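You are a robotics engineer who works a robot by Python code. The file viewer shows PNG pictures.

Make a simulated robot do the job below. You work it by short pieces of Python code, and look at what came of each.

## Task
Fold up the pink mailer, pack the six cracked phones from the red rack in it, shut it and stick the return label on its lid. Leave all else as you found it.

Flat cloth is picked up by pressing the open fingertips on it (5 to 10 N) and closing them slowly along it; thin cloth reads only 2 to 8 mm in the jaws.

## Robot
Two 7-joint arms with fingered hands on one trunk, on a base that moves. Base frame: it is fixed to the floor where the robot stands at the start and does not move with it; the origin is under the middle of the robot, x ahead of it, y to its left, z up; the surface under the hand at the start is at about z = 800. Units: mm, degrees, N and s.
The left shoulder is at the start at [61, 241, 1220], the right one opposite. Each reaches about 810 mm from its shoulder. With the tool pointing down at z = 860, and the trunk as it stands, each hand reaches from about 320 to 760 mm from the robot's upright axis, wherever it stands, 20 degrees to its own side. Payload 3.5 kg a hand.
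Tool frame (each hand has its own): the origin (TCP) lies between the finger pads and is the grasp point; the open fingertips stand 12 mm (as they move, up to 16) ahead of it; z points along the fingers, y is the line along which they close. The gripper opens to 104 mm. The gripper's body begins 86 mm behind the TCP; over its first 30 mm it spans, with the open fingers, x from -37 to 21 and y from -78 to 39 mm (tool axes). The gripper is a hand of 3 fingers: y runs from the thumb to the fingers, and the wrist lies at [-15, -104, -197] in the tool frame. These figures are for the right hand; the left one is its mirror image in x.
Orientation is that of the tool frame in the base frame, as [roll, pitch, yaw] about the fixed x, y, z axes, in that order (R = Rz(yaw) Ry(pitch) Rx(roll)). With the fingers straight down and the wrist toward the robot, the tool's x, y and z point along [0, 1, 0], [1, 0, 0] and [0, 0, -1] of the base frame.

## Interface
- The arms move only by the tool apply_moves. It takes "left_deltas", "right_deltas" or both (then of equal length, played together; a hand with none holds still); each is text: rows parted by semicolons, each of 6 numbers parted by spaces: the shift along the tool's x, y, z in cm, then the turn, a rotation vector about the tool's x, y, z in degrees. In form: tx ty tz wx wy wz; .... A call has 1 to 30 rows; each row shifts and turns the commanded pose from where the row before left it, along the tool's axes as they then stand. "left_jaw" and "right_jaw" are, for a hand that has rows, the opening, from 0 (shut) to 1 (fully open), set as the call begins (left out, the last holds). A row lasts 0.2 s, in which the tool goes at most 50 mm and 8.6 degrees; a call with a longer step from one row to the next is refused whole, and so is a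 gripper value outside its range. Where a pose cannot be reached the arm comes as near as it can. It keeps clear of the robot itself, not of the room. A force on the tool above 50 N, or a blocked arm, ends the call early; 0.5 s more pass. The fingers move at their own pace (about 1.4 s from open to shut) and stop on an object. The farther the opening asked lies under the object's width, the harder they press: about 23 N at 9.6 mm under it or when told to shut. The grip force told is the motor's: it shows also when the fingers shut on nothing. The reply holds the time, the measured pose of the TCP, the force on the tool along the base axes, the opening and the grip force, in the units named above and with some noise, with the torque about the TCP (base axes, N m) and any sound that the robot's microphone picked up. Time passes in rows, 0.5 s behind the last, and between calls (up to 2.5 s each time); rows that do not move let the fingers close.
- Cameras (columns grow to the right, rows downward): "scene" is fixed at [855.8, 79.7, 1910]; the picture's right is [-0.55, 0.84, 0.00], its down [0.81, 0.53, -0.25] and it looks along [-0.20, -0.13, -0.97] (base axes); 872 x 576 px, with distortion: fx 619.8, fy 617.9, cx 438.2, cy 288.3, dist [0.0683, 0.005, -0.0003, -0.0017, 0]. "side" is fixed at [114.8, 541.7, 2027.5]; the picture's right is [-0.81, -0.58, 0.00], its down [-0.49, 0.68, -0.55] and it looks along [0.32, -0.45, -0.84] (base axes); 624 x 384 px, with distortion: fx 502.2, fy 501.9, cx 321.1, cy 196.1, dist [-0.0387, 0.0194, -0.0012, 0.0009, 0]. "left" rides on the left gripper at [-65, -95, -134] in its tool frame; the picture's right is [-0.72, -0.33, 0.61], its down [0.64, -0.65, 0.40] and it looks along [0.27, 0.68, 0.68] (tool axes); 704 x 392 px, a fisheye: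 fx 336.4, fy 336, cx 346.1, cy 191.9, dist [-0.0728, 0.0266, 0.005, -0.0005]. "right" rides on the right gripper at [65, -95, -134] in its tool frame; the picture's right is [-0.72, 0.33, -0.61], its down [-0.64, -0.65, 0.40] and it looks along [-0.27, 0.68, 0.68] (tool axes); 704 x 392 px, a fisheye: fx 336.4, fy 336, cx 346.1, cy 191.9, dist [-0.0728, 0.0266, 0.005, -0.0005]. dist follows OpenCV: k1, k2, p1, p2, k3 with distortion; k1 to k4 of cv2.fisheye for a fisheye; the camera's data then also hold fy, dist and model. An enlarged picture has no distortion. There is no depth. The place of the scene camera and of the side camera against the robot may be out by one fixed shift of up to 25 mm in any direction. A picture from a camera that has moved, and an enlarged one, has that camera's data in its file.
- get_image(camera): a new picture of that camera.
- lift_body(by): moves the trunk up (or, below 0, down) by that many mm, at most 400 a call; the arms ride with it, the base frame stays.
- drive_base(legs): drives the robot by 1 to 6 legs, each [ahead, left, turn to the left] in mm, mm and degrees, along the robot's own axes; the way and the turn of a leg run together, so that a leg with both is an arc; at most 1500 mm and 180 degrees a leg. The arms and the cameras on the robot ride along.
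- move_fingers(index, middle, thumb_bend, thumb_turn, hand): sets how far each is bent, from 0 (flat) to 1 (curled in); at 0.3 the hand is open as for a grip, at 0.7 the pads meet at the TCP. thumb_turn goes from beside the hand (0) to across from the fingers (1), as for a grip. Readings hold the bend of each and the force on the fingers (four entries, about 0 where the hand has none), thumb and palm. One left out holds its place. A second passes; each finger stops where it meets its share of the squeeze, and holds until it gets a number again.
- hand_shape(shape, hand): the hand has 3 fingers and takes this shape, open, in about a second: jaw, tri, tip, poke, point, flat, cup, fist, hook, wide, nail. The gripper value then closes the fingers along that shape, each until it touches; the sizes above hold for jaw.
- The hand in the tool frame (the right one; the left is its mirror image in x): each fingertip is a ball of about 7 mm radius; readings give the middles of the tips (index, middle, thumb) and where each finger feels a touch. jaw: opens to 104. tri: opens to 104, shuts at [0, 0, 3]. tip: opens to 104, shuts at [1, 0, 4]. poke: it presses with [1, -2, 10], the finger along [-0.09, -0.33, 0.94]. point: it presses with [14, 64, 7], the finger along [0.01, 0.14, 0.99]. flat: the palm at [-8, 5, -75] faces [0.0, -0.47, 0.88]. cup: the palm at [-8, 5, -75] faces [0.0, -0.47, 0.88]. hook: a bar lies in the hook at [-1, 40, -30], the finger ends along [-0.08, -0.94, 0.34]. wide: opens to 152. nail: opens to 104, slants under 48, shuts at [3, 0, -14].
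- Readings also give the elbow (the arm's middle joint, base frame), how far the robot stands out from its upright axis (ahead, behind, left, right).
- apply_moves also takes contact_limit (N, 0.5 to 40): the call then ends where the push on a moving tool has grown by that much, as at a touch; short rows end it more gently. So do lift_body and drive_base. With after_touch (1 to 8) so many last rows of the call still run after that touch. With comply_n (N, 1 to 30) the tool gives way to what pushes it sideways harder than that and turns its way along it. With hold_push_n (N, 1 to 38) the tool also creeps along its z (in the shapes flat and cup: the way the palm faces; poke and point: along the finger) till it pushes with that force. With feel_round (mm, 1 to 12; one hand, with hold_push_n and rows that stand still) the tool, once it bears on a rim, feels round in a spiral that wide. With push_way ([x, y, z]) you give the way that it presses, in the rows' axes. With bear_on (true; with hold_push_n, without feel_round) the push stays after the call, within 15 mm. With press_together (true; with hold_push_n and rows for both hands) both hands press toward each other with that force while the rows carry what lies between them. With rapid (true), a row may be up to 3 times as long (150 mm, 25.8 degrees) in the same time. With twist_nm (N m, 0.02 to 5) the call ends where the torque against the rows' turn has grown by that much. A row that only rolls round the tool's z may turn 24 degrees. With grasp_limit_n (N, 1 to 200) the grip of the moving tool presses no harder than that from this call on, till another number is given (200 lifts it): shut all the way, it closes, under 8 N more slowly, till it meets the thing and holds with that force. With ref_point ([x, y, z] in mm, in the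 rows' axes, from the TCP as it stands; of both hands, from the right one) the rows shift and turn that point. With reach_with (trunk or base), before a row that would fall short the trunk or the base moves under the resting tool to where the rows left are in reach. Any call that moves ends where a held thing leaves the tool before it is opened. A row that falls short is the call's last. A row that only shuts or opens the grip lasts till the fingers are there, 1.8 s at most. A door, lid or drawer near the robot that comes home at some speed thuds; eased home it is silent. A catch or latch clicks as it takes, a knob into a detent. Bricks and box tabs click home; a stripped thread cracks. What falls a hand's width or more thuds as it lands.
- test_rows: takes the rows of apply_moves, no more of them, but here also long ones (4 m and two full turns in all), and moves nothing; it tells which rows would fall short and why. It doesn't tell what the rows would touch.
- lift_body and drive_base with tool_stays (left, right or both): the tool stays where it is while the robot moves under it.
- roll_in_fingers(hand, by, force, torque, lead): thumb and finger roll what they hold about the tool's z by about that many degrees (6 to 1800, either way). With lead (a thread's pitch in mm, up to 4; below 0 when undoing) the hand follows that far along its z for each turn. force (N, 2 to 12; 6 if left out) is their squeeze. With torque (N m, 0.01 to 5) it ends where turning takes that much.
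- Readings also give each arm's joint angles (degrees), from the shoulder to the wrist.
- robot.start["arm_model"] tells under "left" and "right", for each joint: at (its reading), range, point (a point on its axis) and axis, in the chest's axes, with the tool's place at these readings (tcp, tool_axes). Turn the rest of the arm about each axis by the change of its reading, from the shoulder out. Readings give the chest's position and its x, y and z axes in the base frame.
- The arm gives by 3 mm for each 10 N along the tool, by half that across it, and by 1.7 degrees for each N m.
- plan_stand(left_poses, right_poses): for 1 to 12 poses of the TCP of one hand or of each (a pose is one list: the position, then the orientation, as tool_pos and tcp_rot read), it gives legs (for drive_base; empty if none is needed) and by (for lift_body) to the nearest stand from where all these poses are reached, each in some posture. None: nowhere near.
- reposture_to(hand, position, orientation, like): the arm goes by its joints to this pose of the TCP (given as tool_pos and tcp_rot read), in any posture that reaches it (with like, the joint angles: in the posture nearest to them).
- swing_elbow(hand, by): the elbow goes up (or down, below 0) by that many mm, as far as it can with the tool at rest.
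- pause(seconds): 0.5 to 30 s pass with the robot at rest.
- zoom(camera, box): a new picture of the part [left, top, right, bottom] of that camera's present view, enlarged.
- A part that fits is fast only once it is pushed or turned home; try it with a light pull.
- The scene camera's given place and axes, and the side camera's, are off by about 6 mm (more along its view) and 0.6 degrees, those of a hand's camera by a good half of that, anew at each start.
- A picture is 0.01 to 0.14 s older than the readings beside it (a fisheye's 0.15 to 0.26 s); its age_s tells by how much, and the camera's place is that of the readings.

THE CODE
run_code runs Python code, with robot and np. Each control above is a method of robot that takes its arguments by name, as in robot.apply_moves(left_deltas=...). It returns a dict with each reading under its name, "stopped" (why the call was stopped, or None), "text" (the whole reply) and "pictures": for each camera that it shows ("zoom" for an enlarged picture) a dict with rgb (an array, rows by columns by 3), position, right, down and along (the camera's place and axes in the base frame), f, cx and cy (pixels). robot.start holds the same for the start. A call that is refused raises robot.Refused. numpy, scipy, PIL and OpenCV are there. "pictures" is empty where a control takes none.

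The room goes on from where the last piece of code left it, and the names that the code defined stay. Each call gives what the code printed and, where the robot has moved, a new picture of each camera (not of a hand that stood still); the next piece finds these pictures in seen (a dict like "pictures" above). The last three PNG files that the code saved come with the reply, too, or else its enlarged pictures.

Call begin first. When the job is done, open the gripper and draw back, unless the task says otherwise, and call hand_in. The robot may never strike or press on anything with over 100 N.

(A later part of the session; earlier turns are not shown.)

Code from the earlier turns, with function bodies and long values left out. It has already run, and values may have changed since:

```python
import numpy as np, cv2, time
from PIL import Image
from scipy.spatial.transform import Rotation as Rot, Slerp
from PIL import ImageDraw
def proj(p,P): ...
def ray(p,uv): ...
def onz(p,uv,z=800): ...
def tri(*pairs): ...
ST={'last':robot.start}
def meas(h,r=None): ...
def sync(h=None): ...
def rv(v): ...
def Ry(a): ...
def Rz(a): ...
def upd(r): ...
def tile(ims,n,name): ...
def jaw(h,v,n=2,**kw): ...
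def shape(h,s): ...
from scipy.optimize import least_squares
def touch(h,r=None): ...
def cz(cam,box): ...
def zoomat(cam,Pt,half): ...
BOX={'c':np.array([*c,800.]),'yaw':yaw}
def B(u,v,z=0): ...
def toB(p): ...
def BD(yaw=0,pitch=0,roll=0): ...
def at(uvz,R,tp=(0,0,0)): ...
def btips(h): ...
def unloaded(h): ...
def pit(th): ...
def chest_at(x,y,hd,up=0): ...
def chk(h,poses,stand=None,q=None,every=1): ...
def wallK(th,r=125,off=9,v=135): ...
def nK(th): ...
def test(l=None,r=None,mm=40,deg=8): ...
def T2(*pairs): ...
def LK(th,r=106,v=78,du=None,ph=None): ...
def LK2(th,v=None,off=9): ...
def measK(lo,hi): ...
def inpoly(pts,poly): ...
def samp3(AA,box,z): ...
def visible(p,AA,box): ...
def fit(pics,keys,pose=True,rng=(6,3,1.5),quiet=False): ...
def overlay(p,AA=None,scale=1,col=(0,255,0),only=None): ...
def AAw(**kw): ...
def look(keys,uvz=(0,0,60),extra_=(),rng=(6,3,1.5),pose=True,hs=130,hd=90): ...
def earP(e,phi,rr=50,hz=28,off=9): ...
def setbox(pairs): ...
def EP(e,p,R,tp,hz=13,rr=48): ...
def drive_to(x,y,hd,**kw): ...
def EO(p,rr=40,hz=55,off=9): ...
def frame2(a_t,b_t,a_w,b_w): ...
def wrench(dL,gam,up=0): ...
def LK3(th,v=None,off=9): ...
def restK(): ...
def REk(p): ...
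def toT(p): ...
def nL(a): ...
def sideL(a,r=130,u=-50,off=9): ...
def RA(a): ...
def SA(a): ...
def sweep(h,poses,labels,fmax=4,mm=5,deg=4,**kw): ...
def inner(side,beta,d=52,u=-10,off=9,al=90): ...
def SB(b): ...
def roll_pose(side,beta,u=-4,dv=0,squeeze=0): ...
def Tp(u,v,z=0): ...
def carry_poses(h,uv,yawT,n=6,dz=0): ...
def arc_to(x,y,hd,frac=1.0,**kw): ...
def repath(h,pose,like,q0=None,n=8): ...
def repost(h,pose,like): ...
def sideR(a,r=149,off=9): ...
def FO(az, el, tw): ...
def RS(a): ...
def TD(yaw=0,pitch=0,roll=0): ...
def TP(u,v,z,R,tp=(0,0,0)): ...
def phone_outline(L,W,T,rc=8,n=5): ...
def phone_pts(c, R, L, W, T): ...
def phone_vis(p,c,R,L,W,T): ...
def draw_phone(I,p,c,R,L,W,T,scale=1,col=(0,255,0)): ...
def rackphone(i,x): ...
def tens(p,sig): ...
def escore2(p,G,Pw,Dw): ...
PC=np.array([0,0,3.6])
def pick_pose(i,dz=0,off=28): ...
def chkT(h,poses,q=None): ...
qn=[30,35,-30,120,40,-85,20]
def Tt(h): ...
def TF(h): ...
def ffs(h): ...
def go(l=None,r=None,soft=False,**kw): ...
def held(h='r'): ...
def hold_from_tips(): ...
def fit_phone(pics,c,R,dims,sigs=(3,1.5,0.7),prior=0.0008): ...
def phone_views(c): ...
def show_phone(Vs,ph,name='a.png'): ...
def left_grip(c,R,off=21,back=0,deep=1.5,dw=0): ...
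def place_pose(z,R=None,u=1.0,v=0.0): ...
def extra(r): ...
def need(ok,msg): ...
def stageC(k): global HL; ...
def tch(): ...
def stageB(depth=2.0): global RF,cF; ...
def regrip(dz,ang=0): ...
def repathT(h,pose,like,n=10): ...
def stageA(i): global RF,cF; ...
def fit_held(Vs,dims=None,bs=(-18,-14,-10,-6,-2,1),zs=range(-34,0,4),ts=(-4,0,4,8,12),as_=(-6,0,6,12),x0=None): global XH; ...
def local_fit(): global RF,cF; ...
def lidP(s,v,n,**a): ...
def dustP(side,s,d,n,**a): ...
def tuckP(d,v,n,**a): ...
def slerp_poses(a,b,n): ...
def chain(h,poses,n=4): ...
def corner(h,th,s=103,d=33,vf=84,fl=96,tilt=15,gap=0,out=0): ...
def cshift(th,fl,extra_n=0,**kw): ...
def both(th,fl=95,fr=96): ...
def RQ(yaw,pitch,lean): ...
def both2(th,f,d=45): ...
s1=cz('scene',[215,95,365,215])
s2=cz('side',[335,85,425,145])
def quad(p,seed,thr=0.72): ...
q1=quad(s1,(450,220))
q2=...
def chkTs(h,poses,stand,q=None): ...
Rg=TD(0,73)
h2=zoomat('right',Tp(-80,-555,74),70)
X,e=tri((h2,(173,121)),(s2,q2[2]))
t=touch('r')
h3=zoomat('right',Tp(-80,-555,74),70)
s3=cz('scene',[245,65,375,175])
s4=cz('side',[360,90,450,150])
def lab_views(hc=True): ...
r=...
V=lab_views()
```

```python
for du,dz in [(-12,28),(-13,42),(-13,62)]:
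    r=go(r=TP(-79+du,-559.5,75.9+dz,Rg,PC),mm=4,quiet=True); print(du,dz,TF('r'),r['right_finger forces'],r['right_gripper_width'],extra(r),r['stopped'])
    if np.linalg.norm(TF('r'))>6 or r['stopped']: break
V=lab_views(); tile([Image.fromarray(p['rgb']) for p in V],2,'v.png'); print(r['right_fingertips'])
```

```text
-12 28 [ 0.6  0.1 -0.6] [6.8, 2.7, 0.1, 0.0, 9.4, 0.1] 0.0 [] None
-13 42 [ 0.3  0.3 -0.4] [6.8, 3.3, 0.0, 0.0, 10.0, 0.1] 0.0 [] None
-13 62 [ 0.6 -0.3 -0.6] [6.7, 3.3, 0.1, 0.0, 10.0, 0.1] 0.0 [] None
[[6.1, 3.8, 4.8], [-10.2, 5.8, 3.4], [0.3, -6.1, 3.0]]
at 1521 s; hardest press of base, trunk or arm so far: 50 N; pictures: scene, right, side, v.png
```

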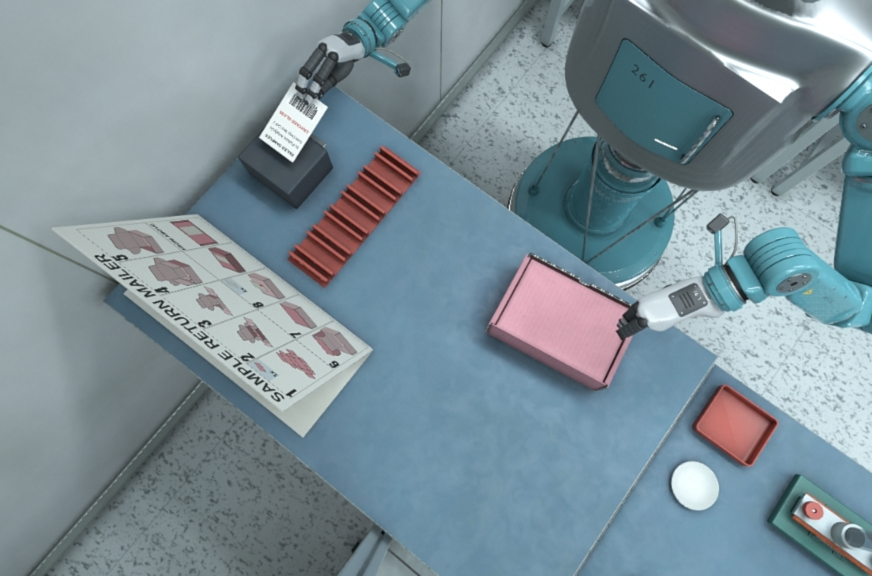

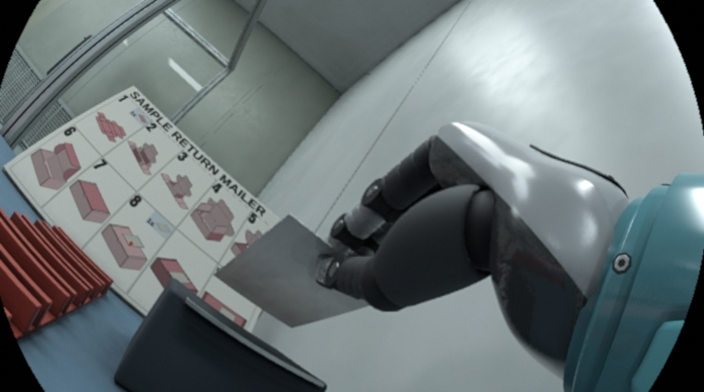

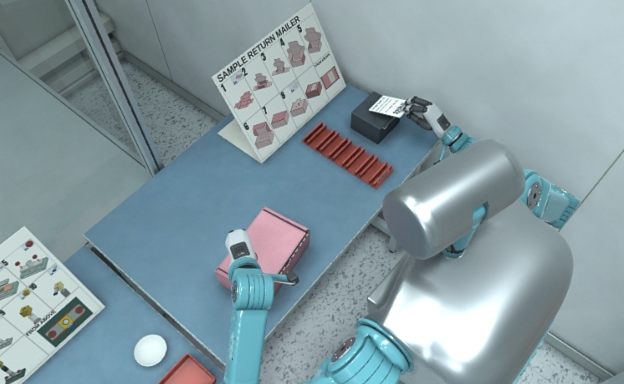

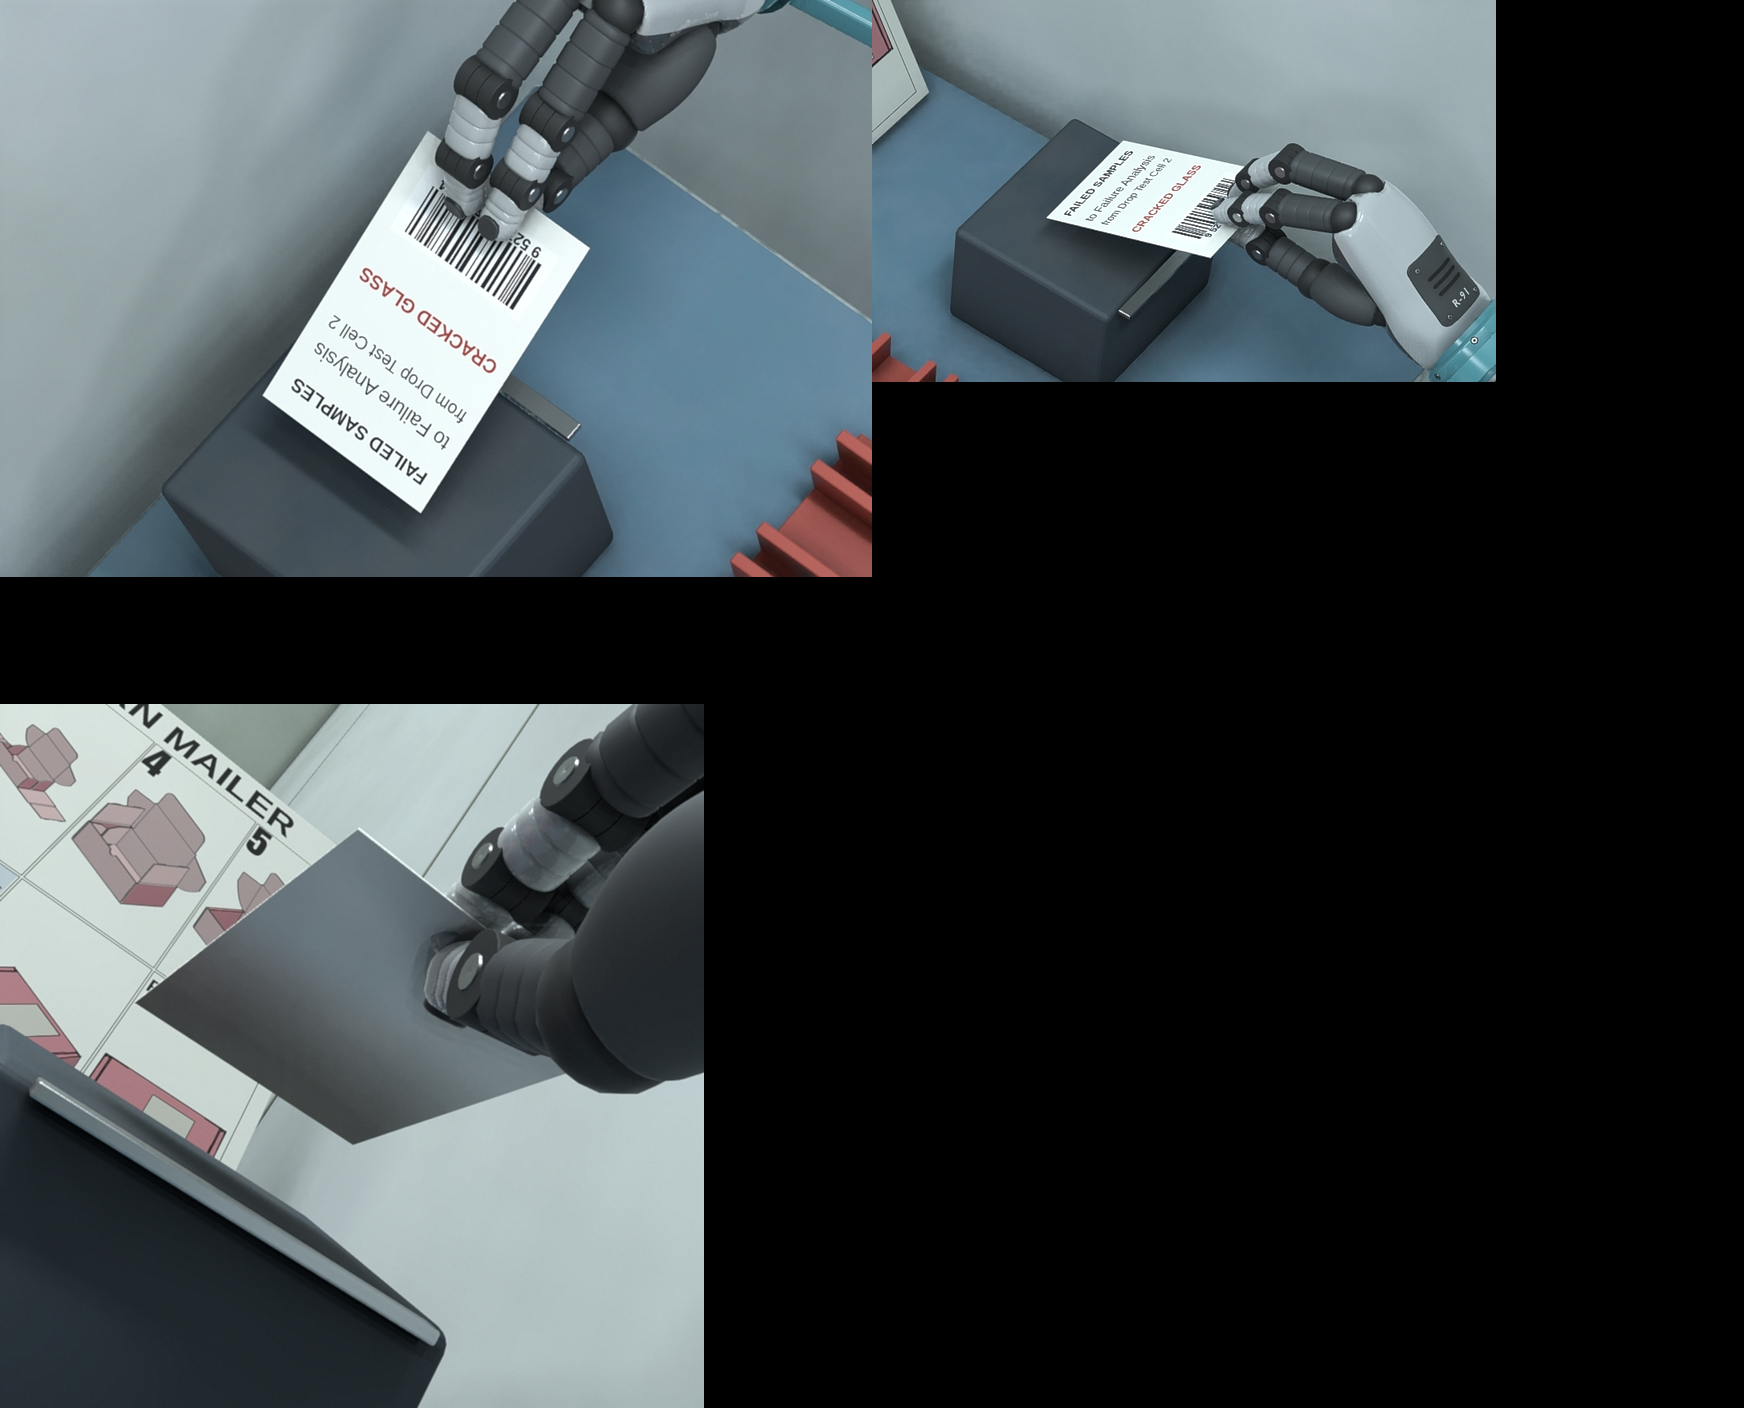

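```python
LW,LLn=76.0,114.0
LP=np.array([[-LLn/2,-LW/2,0],[-LLn/2,LW/2,0],[LLn/2,LW/2,0],[LLn/2,-LW/2,0]])  # near right, near left, far left, far right
def lab_edges(c,R,n=30,skip_near=True):
    P=[];Dd=[]
    for i in range(4):
        a,b=LP[i],LP[(i+1)%4]
        for t in np.linspace(0.03,0.97,n):
            if i==0 and skip_near and 0.2<t<0.8: continue
            P.append(c+R@(a+(b-a)*t)); Dd.append(R@(b-a)/np.linalg.norm(b-a))
    return np.array(P),np.array(Dd)
def lab_from(obs,c,R):
    def f(x):
        Rr=R@rv(x[3:]); cc=c+x[:3]; e=[]
        for p,i,uv,w in obs:
            o,d=ray(p,uv); X=cc+Rr@LP[i]-o; e+=list(w*(X-d*(X@d)))
        return np.array(e)
    s=least_squares(f,np.zeros(6)); print('res',np.round(np.linalg.norm(s.fun.reshape(-1,3),axis=1),1)); return c+s.x[:3],R@rv(s.x[3:])
pT,RT=meas('r')
obs=[(V[2],1,(358,125),1),(V[2],2,(136,298),1),(V[2],3,(353,440),1),(V[0],0,(427,130),.4),(V[0],1,(590,248),.4),(V[0],2,(421,513),.4),(V[0],3,(263,395),.4)]
c,R=lab_from(obs,pT+RT@[0,0,50],Rz(-3.8)@Ry(24))
LAB={'c':RT.T@(c-pT),'R':RT.T@R}; print(np.round(LAB['c'],1),np.round(LAB['R'],2)); print([toT(c+R@p).tolist() for p in LP])
print(Rot.from_matrix(Rz(3.8)@R).as_euler('xyz',degrees=True))
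def chkB(h,poses,stand,q=None):
    chk(h,poses,stand,q=q)
for stand in [(20,160,4,0),(0,190,4,0),(10,120,4,0),(20,160,4,50)]:
    print(stand)
    chk('r',[at((-45,0,150),BD(0,73),PC),at((-42,0,125),BD(0,66),PC),at((-41,0,102),BD(0,55),PC),at((-90,0,110),BD(0,55),PC)],stand,q=[10,10,-30,120,-50,-50,50])
    chk('l',[at((56,0,95),BD(-80,25),(0,-33,3))],stand,q=qn)
```

```text
res [0.2 0.5 0.3 0.1 0.4 0.3 0.2]
[-0.1 -4.7 47. ] [[ 0.   1.   0. ]
 [-0.1 -0.   1. ]
 [ 1.  -0.   0.1]]
[[-106.6, -597.6, 140.6], [-107.1, -521.6, 139.5], [-0.4, -521.5, 99.3], [0.1, -597.5, 100.5]]
[-0.9 20.6  0.1]
(20, 160, 4, 0)
r [-48   0 151] err 0 0 q [ 13  14 -55 113 -94 -55  88] elbow [-425 -244   73] wrist [-268  -15  109]
r [-45   0 126] err 0 0 q [ 11  13 -53 114 -86 -53  82] elbow [-431 -240   72] wrist [-268  -15  111]
r [-44   0 104] err 0 0 q [ 12  12 -52 117 -69 -56  69] elbow [-428 -234   71] wrist [-265  -15  132]
r [-93   0 112] err 0 0 q [  5  14 -56 124 -74 -59  68] elbow [-463 -242   71] wrist [-314  -15  140]
l [ 61 -28 112] err 0 0 q [ 58  -2 -26  61  69 -69 -56] elbow [-206  260  192] wrist [ 45 150 246]
(0, 190, 4, 0)
r [-48   0 151] err 0 0 q [ 13  18 -50 114 -91 -51  90] elbow [-442 -232   77] wrist [-268  -15  109]
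r [-45   0 126] err 0 0 q [ 12  17 -49 115 -83 -50  84] elbow [-446 -229   76] wrist [-268  -15  111]
r [-44   0 104] err 0 0 q [ 13  17 -48 118 -65 -54  70] elbow [-439 -228   77] wrist [-265  -15  132]
r [-93   0 112] err 0 0 q [  6  19 -51 126 -69 -57  69] elbow [-473 -237   76] wrist [-314  -15  140]
l [ 61 -28 112] err 0 0 q [ 64  -9 -24  48  67 -66 -62] elbow [-211  260  220] wrist [ 45 150 246]
(10, 120, 4, 0)
r [-48   0 151] err 0 0 q [ 17   8 -58 106 -94 -56  87] elbow [-417 -249   72] wrist [-268  -15  109]
r [-45   0 126] err 0 0 q [ 15   7 -56 106 -87 -55  82] elbow [-423 -244   71] wrist [-268  -15  111]
r [-44   0 104] err 0 0 q [ 15   6 -54 110 -71 -56  69] elbow [-425 -237   70] wrist [-265  -15  132]
r [-93   0 112] err 0 0 q [  9   7 -58 117 -76 -60  67] elbow [-458 -244   67] wrist [-314  -15  140]
l [ 61 -28 112] err 0 0 q [ 59   1 -22  59  71 -72 -60] elbow [-216  238  196] wrist [ 45 150 246]
(20, 160, 4, 50)
r [-48   0 151] err 0 0 q [ 15  16 -59 103 -99 -60  99] elbow [-416 -252  126] wrist [-268  -15  109]
r [-45   0 126] err 0 0 q [ 13  15 -58 104 -91 -58  95] elbow [-422 -249  124] wrist [-268  -15  111]
r [-44   0 104] err 0 0 q [ 13  15 -56 108 -76 -57  82] elbow [-424 -245  123] wrist [-265  -15  132]
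r [-93   0 112] err 0 0 q [  7  17 -59 115 -80 -60  81] elbow [-457 -255  123] wrist [-314  -15  140]
l [ 61 -28 112] err 0 0 q [ 55  -4 -24  54  69 -66 -65] elbow [-215  253  232] wrist [ 45 150 246]
at 1521 s; hardest press of base, trunk or arm so far: 50 N; pictures: none, as the robot has not moved
```

```python
r=go(r=TP(-85,-520,160,Rg,PC),mm=10,quiet=True); print(r['right_joint angles'],r['right_finger forces'])
r=upd(robot.lift_body(by=50)); sync(); print(r['stopped'],r['right_finger forces'],toT(meas('r')[0]))
drive_to(10,170,4)
r=ST['last']; print(r['right_finger forces'],r['right_joint angles'],toB(meas('r')[0]),toB(meas('l')[0]),r['left_joint angles'])
pr=[at((-60,-200,185),BD(0,73),PC),at((-50,-100,175),BD(0,73),PC),at((-45,0,165),BD(0,73),PC),at((-42,0,125),BD(0,70),PC),at((-41,0,102),BD(0,55),PC),at((-90,0,110),BD(0,55),PC)]
chk('r',chain('r',pr,4),every=2); test(r=pr)
```

```text
[-19.0, 35.4, 19.2, 109.5, 25.3, 21.6, 15.2] [6.6, 3.3, 0.1, 0.1, 9.9, 0.0]
None [7.1, 3.4, 0.0, 0.1, 10.4, 0.0] [ -90.2 -519.8  209.6]
[6.0, 173.6, 4.2] None []
[7.0, 3.4, 0.1, 0.0, 10.3, 0.0] [-17.3, 34.5, 18.3, 107.4, 20.0, 20.4, 19.4] [ -66.6 -382.   211.3] [-70.7 226.3 242.3] [33.3, 43.9, -21.4, 137.4, 39.2, -77.2, 27.6]
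r [ -66 -336  205] err 0 0 q [-16  27  15 113  17  16  14] elbow [-563 -326  165] wrist [-285 -355  162]
r [ -64 -245  192] err 0 0 q [-14  13   7 119  10  11   5] elbow [-563 -251  136] wrist [-283 -262  150]
r [ -61 -175  184] err 0 0 q [-13   2  -1 119   4  11  -3] elbow [-560 -192  127] wrist [-280 -190  141]
r [ -56 -125  179] err 0 0 q [-12  -5  -5 116   1  12  -8] elbow [-555 -151  127] wrist [-275 -140  136]
r [-52 -75 174] err 0 0 q [-12 -12 -10 113  -3  15 -12] elbow [-550 -113  132] wrist [-271  -90  131]
r [-50 -25 169] err 0 0 q [-12 -19 -13 107  -6  19 -17] elbow [-546  -77  143] wrist [-269  -40  126]
r [-48   0 156] err 0 0 q [-11 -22 -14 102  -7  21 -19] elbow [-542  -61  148] wrist [-267  -15  117]
r [-46   0 136] err 0 0 q [-11 -22 -13  99  -7  23 -19] elbow [-539  -62  147] wrist [-267  -15  103]
r [-45   0 121] err 0 0 q [-11 -23 -12 100  -6  18 -20] elbow [-541  -57  150] wrist [-268  -15  105]
r [-44   0 110] err 0 0 q [-12 -23 -14 104  18   9 -44] elbow [-543  -56  150] wrist [-267  -15  123]
r [-56   0 106] err 0 0 q [-14 -23 -16 107  58   6 -84] elbow [-554  -57  153] wrist [-278  -15  134]
r [-81   0 110] err 0 0 q [-19 -21 -18 111  57   7 -84] elbow [-577  -62  157] wrist [-302  -15  138]
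['every row is in reach']
at 1525 s; hardest press of base, trunk or arm so far: 50 N; pictures: scene, right, left, side
```

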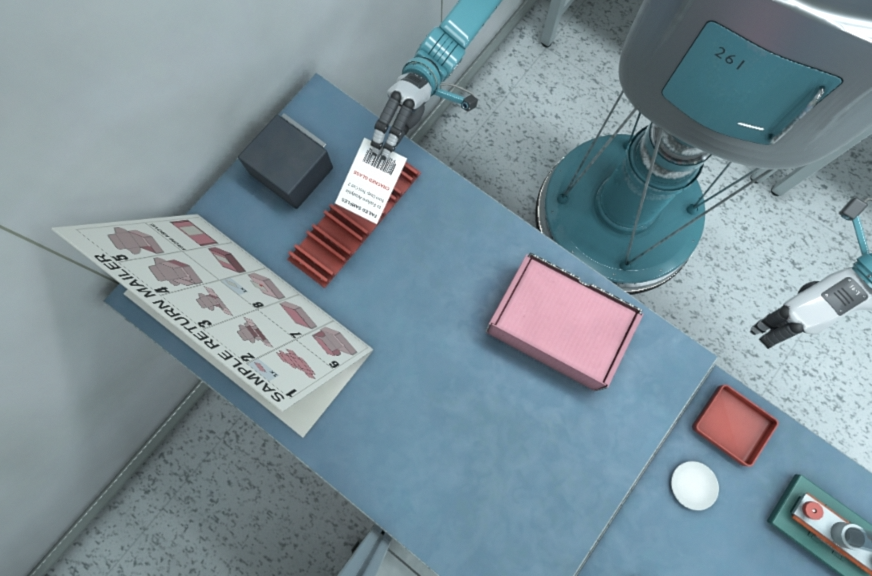

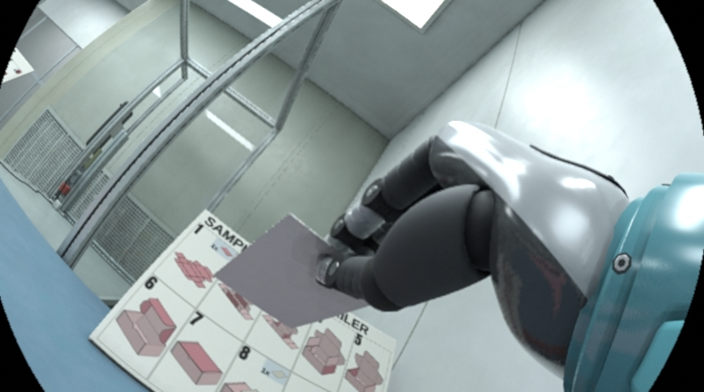

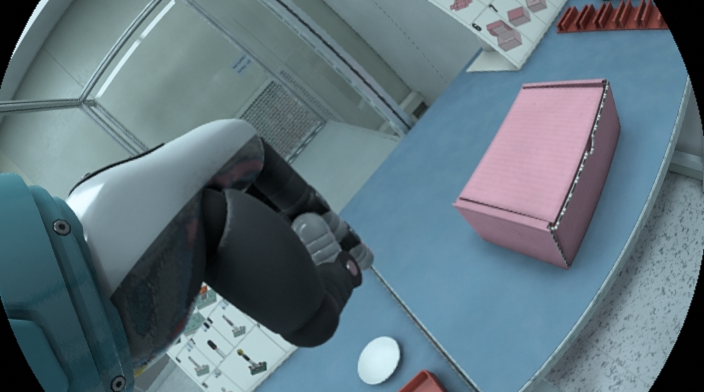

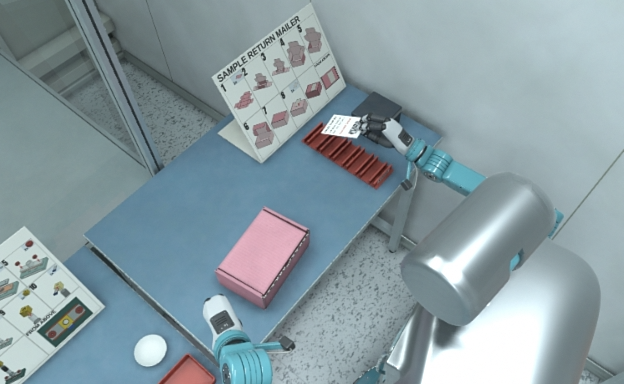

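```python
Vb=[zoomat('scene',B(0,0,60),100),zoomat('side',B(0,0,50),60),zoomat('left',B(0,0,50),120)]
fit(Vb,[],rng=(3,1.5)); print(BOX)
tile([overlay(v) for v in Vb],2,'v.png')
r=go(r=at((-60,-230,190),BD(0,73),PC),mm=15,quiet=True); print(r['right_joint angles'],toB(r['right_elbow']),r['right_finger forces'])
r=upd(robot.swing_elbow(hand='right',by=25)); sync('r'); print(r['right_joint angles'],toB(r['right_elbow']),r['right_finger forces'])
pr=[at((-50,-100,178),BD(0,73),PC),at((-45,0,170),BD(0,73),PC),at((-42,0,125),BD(0,70),PC),at((-41,0,102),BD(0,55),PC),at((-90,0,110),BD(0,55),PC)]
chk('r',chain('r',pr,4),every=4); test(r=pr)
```

```text
fit {} moved [ 0.7 -0.4] -0.45
{'c': array([551.9, 155.7, 800. ]), 'yaw': 4.696766268624046}
[-14.1, 9.9, 5.5, 119.1, 9.0, 11.3, 2.4] [-562.8 -237.3  134.6] [6.7, 3.2, 0.0, 0.1, 10.0, 0.0]
[-14.2, 25.2, -4.9, 119.0, 63.5, 22.0, -45.2] [-555.4 -310.8  156.3] [5.9, 3.3, 0.0, 0.1, 9.2, 0.0]
r [ -61 -198  188] err 0 0 q [-13  19  -8 119  62  20 -50] elbow [-552 -281  141] wrist [-280 -213  145]
r [-52 -75 177] err 0 0 q [ -8   2 -21 113  55  22 -62] elbow [-534 -187  121] wrist [-271  -90  135]
r [-48   0 160] err 0 0 q [ -4  -5 -29 103  50  29 -65] elbow [-516 -143  122] wrist [-267  -15  121]
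r [-45   0 121] err 0 0 q [ -5  -7 -26 100  51  26 -66] elbow [-520 -134  124] wrist [-268  -15  105]
r [-56   0 106] err 0 0 q [-14 -23 -16 107  59   7 -86] elbow [-553  -61  152] wrist [-278  -15  134]
['every row is in reach']
at 1530 s; hardest press of base, trunk or arm so far: 50 N; pictures: scene, right, side, v.png
```

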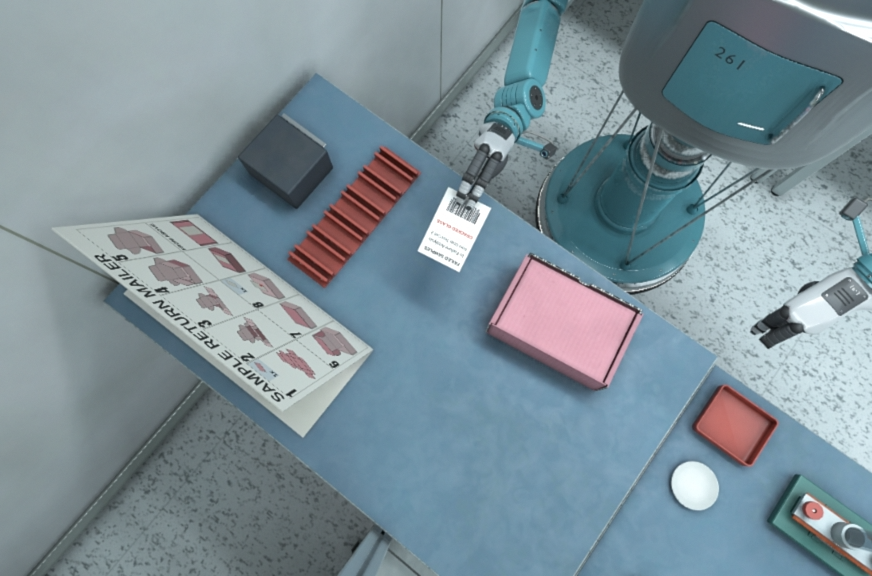

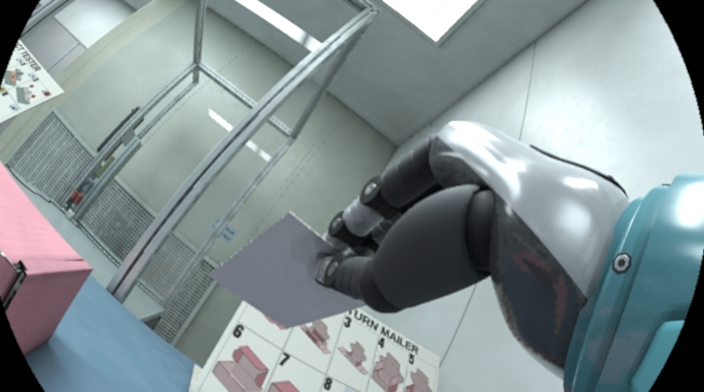

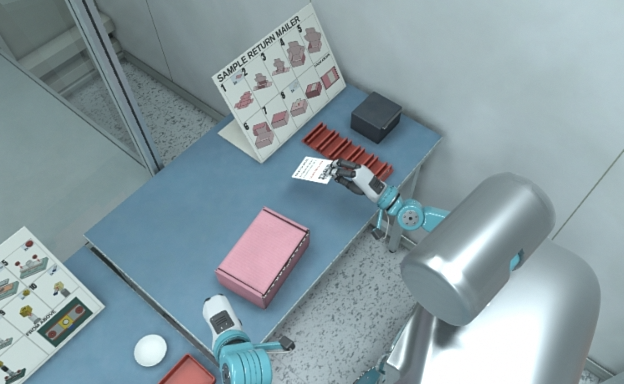

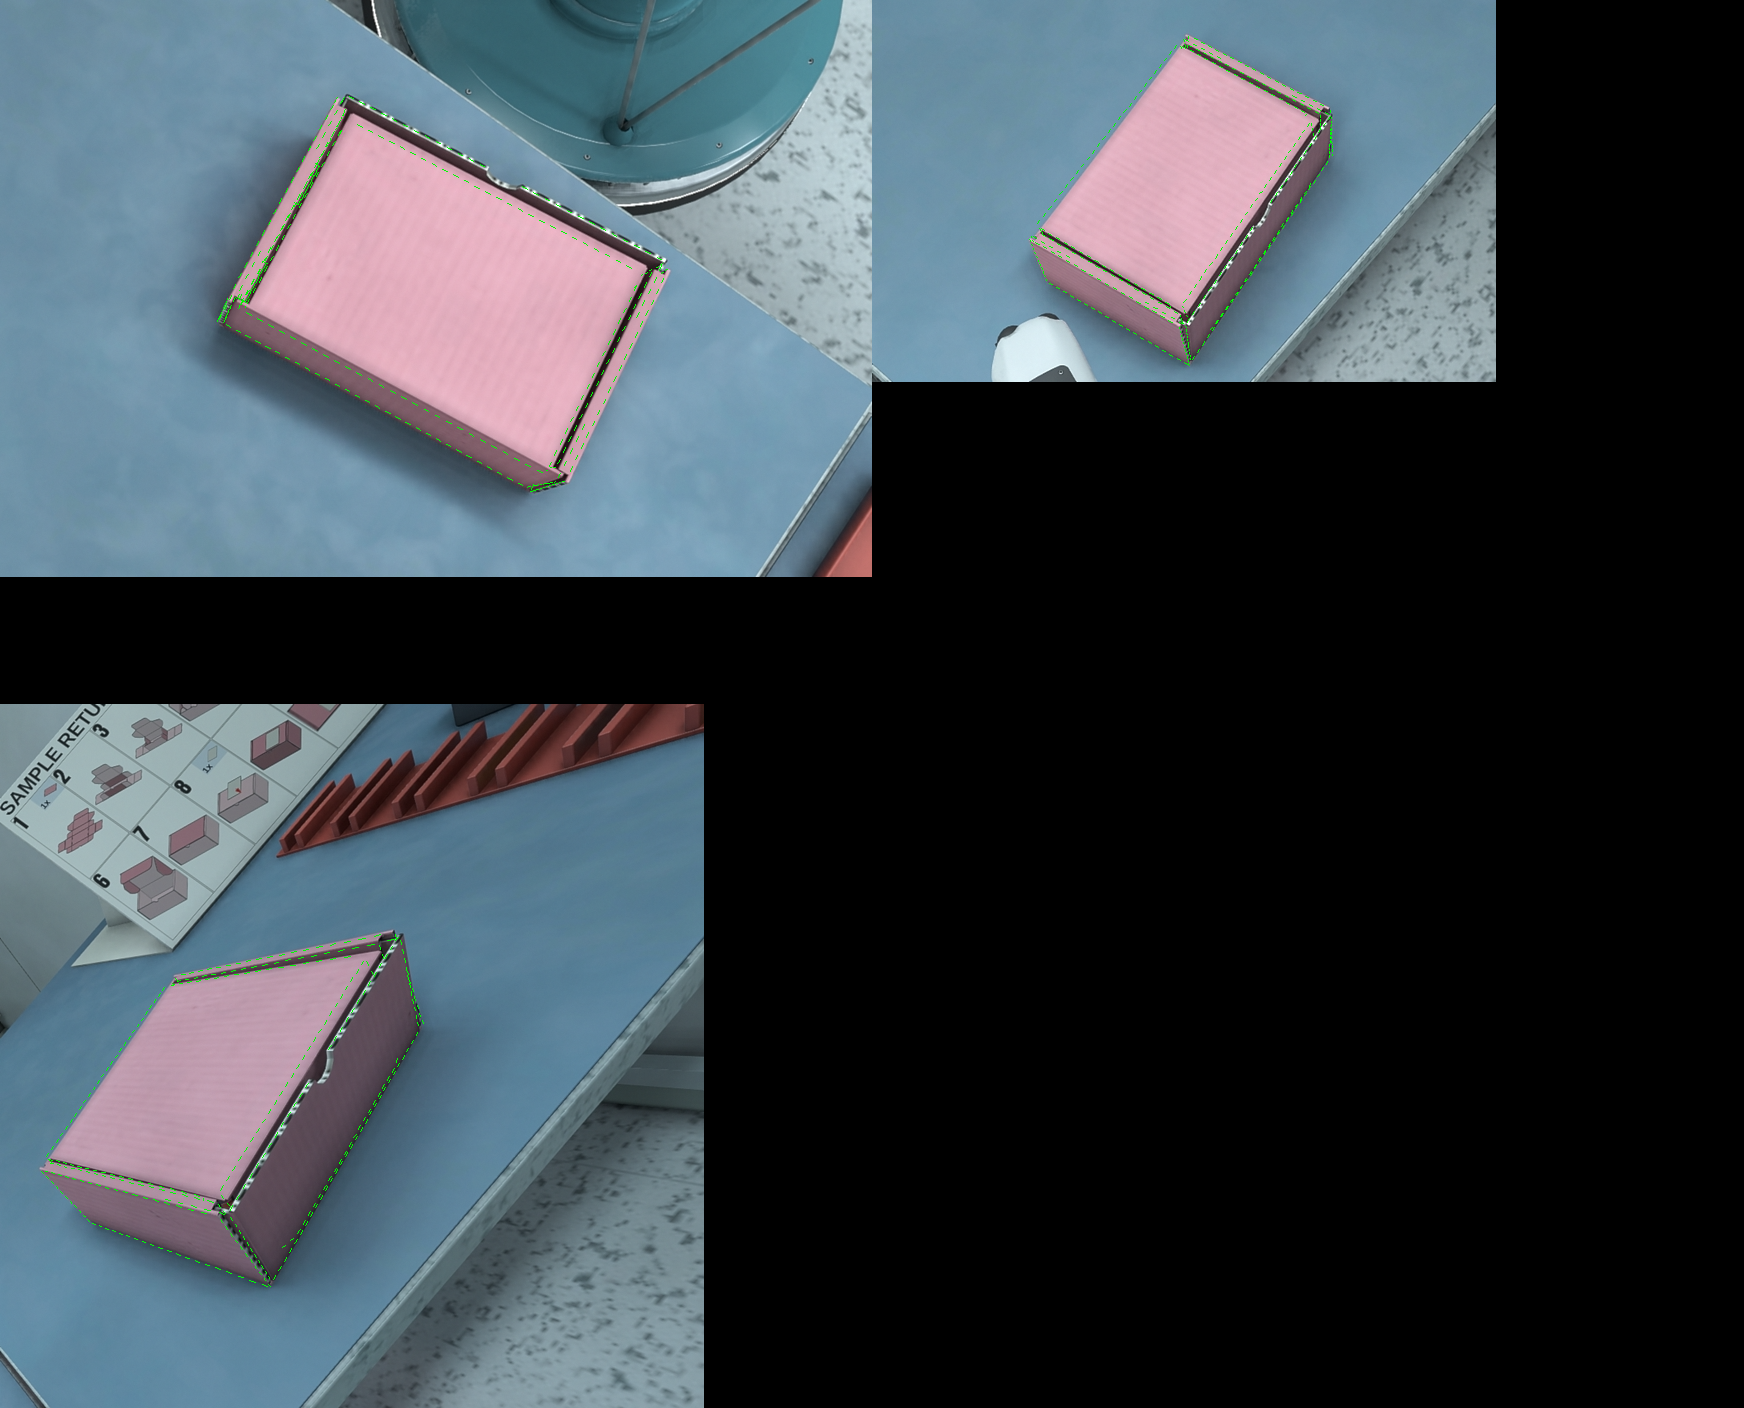

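```python
Lc=np.array([toB(onz(Vb[0],uv,800+z)) for uv,z in [((350,113),82),((648,269),82),((554,468),85),((249,302),85)]]); print(Lc,Lc.mean(0))
for ps in [at((-50,-100,178),BD(0,73),PC),at((-45,0,165),BD(0,73),PC)]:
    r=go(r=ps,mm=12,quiet=True); print(r['right_joint angles'],toB(r['right_elbow']),r['right_finger forces'],extra(r))
def lab_fit(pics,c,R,sigs=(3,1.5,0.6),free=(0,1,2,3,4,5)):
    x=np.zeros(6); ppm=[p['f']/np.linalg.norm(c-p['position']) for p in pics]
    def pose(x): return c+R@x[:3],R@rv(x[3:])
    from scipy.optimize import minimize
    for sg in sigs:
        Gs=[tens(p,max(0.8,sg*k*0.5)) for p,k in zip(pics,ppm)]
        def sc(y):
            x_=x.copy(); x_[list(free)]=y; Pw,Dw=lab_edges(*pose(x_)); return -sum(escore2(p,G,Pw,Dw)*np.sqrt(max(1,sg*k*0.5)) for p,G,k in zip(pics,Gs,ppm))
        y0=x[list(free)]; s=minimize(sc,y0,method='Nelder-Mead',options={'initial_simplex':np.vstack([y0,y0+np.eye(len(y0))*sg*0.7]),'maxfev':700,'xatol':0.05,'fatol':1e-5}); x[list(free)]=s.x
    print('label fit',np.round(x,1)); return pose(x)
def lab_draw(p,c,R):
    I=Image.fromarray(p['rgb']); d=ImageDraw.Draw(I); Pw,Dw=lab_edges(c,R,14,False)
    for a,b in zip(proj(p,Pw-Dw*.8),proj(p,Pw+Dw*.8)): d.line([tuple(a),tuple(b)],fill=(0,255,0))
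    return I
def lab_report(c,R):
    print('centre',toB(c),'rpy',np.round(Rot.from_matrix(Rz(-BOX['yaw'])@R).as_euler('xyz',degrees=True),1),'corners',[toB(c+R@p).tolist() for p in LP])
def lab_now(c=None,R=None,cams=('right','left'),**kw):
    pT,RT=meas('r')
    if c is None: c,R=pT+RT@LAB['c'],RT@LAB['R']
    V=[zoomat('scene',c,60),zoomat('side',c,38)]+[zoomat(k,c,110 if k=='right' else 90) for k in cams]
    c,R=lab_fit(V,c,R,**kw); LAB['c']=RT.T@(c-pT); LAB['R']=RT.T@R; lab_report(c,R)
    tile([lab_draw(p,c,R) for p in V],2,'v.png'); return c,R
c,R=lab_now()
```

```text
[[-65.3 -97.9  82. ]
 [-65.3  98.8  82. ]
 [ 67.2 100.   85. ]
 [ 66.7 -97.2  85. ]] [ 0.8  0.9 83.5]
[-8.8, 5.4, -18.2, 114.9, 55.6, 21.3, -60.1] [-537.3 -205.2  121.9] [6.5, 2.8, 0.0, 0.0, 9.3, 0.0] []
[-2.9, -2.6, -31.4, 103.7, 54.9, 31.4, -69.2] [-509.2 -153.2  119.4] [6.6, 2.8, 0.0, 0.0, 9.4, 0.0] []
label fit [ 0.7  1.1 -1.   1.9  3.9 -2. ]
centre [ -2.5  -0.7 147.5] rpy [ 0.1 24.3 -2.3] corners [[-55.90602040206323, -36.56936056442731, 170.96028314313068], [-52.78167210901553, 39.3662152973482, 171.12388719035718], [51.00032229373832, 35.19737103675805, 124.13539524479982], [47.875974000690626, -40.738204825017434, 123.97179119757332]]
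at 1535 s; hardest press of base, trunk or arm so far: 50 N; pictures: scene, right, side, v.png
```

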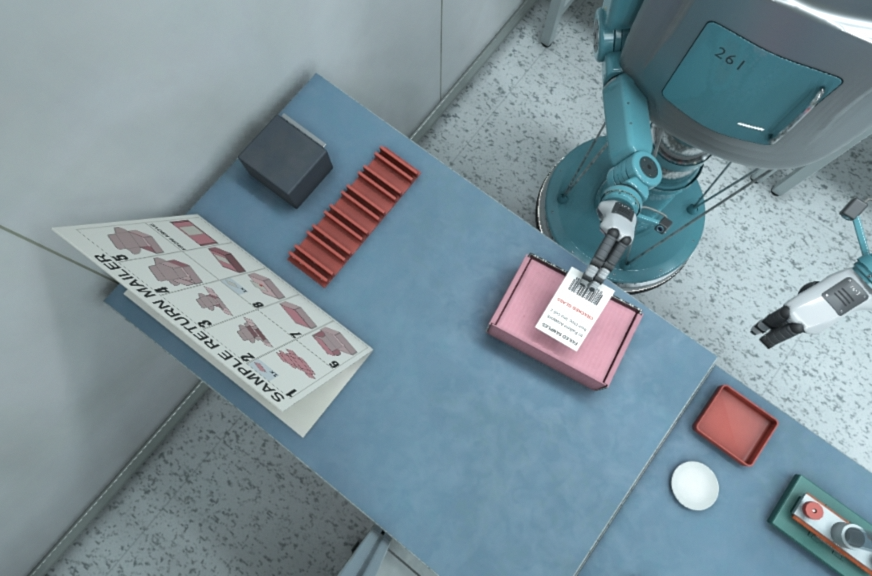

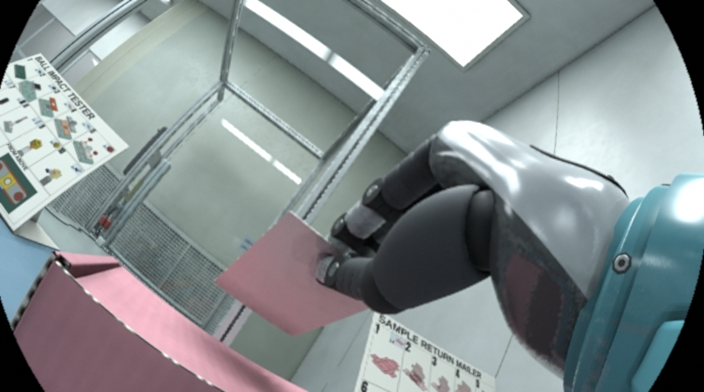

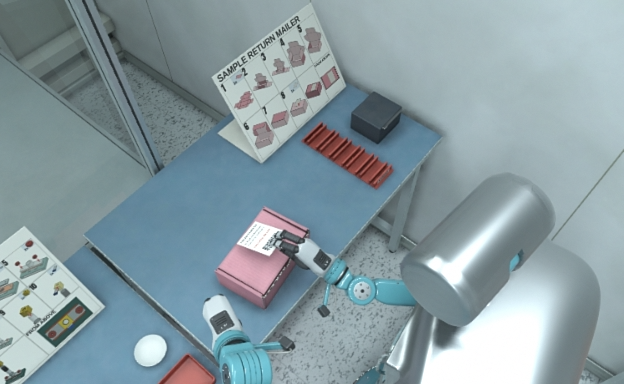

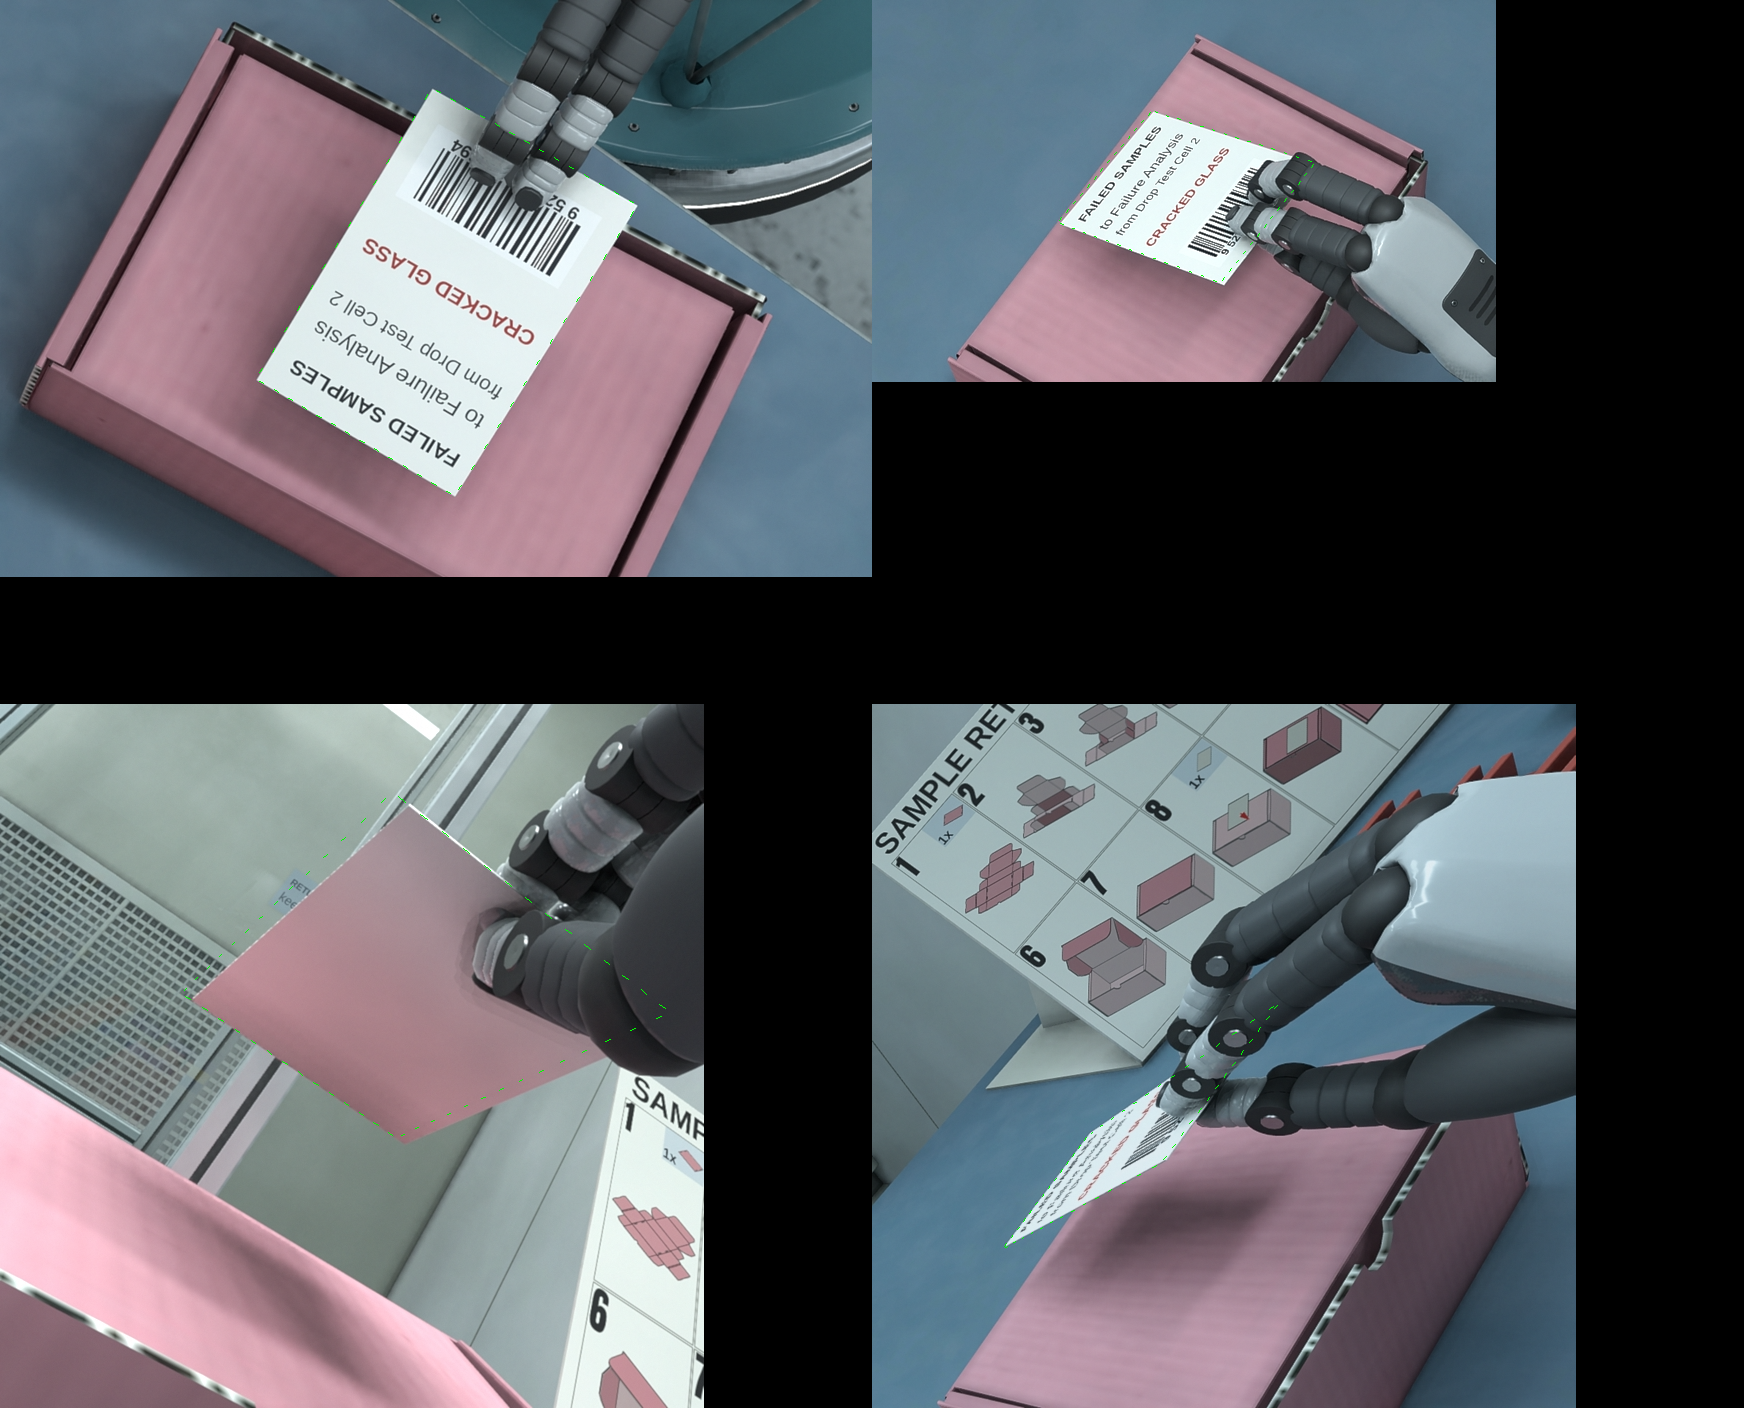

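```python
FE=np.array([59.5,0.8,84.7])
def lab_pose(gap,pitch,yaw):
    Rh=BD(yaw,pitch); far=LAB['c']+LAB['R']@np.array([LLn/2,0,0]); return (B(*(FE+[0,0,gap]))-Rh@far,Rh)
r=go(r=lab_pose(20,72,2.3),mm=6,deg=2,quiet=True)
shape('l','jaw'); jaw('l',0.5,5); sync('l')
r=go(r=lab_pose(5,72,2.3),mm=4,quiet=True); print(r['right_joint angles'],r['right_finger forces'],btips('r').tolist())
c,R=lab_now()
print(ST['last']['left_fingertips'])
```

```text
[1.0, 1.4, -33.0, 96.8, 55.5, 34.6, -63.0] [6.1, 3.1, 0.0, 0.0, 9.4, 0.0] [[-30.0, 4.5, 138.6], [-27.4, -12.2, 138.9], [-32.6, -2.0, 129.0]]
label fit [ 0.3 -0.1 -3.8 -2.9  0.7  3.7]
centre [  9.    0.3 111.9] rpy [-1.1 26.1  3.9] corners [[-39.16211500532005, -40.986485368955435, 137.62885367127282], [-44.896911237327686, 34.78631941115248, 136.36625003869275], [57.20899730595967, 41.67715477743326, 86.13777376771019], [62.94379353796731, -34.095650002674674, 87.40037740029025]]
[[-5.9, 33.3, 4.4], [11.6, 32.7, 3.4], [0.2, -34.4, 3.0]]
at 1541 s; hardest press of base, trunk or arm so far: 50 N; pictures: scene, right, left, side, v.png
```

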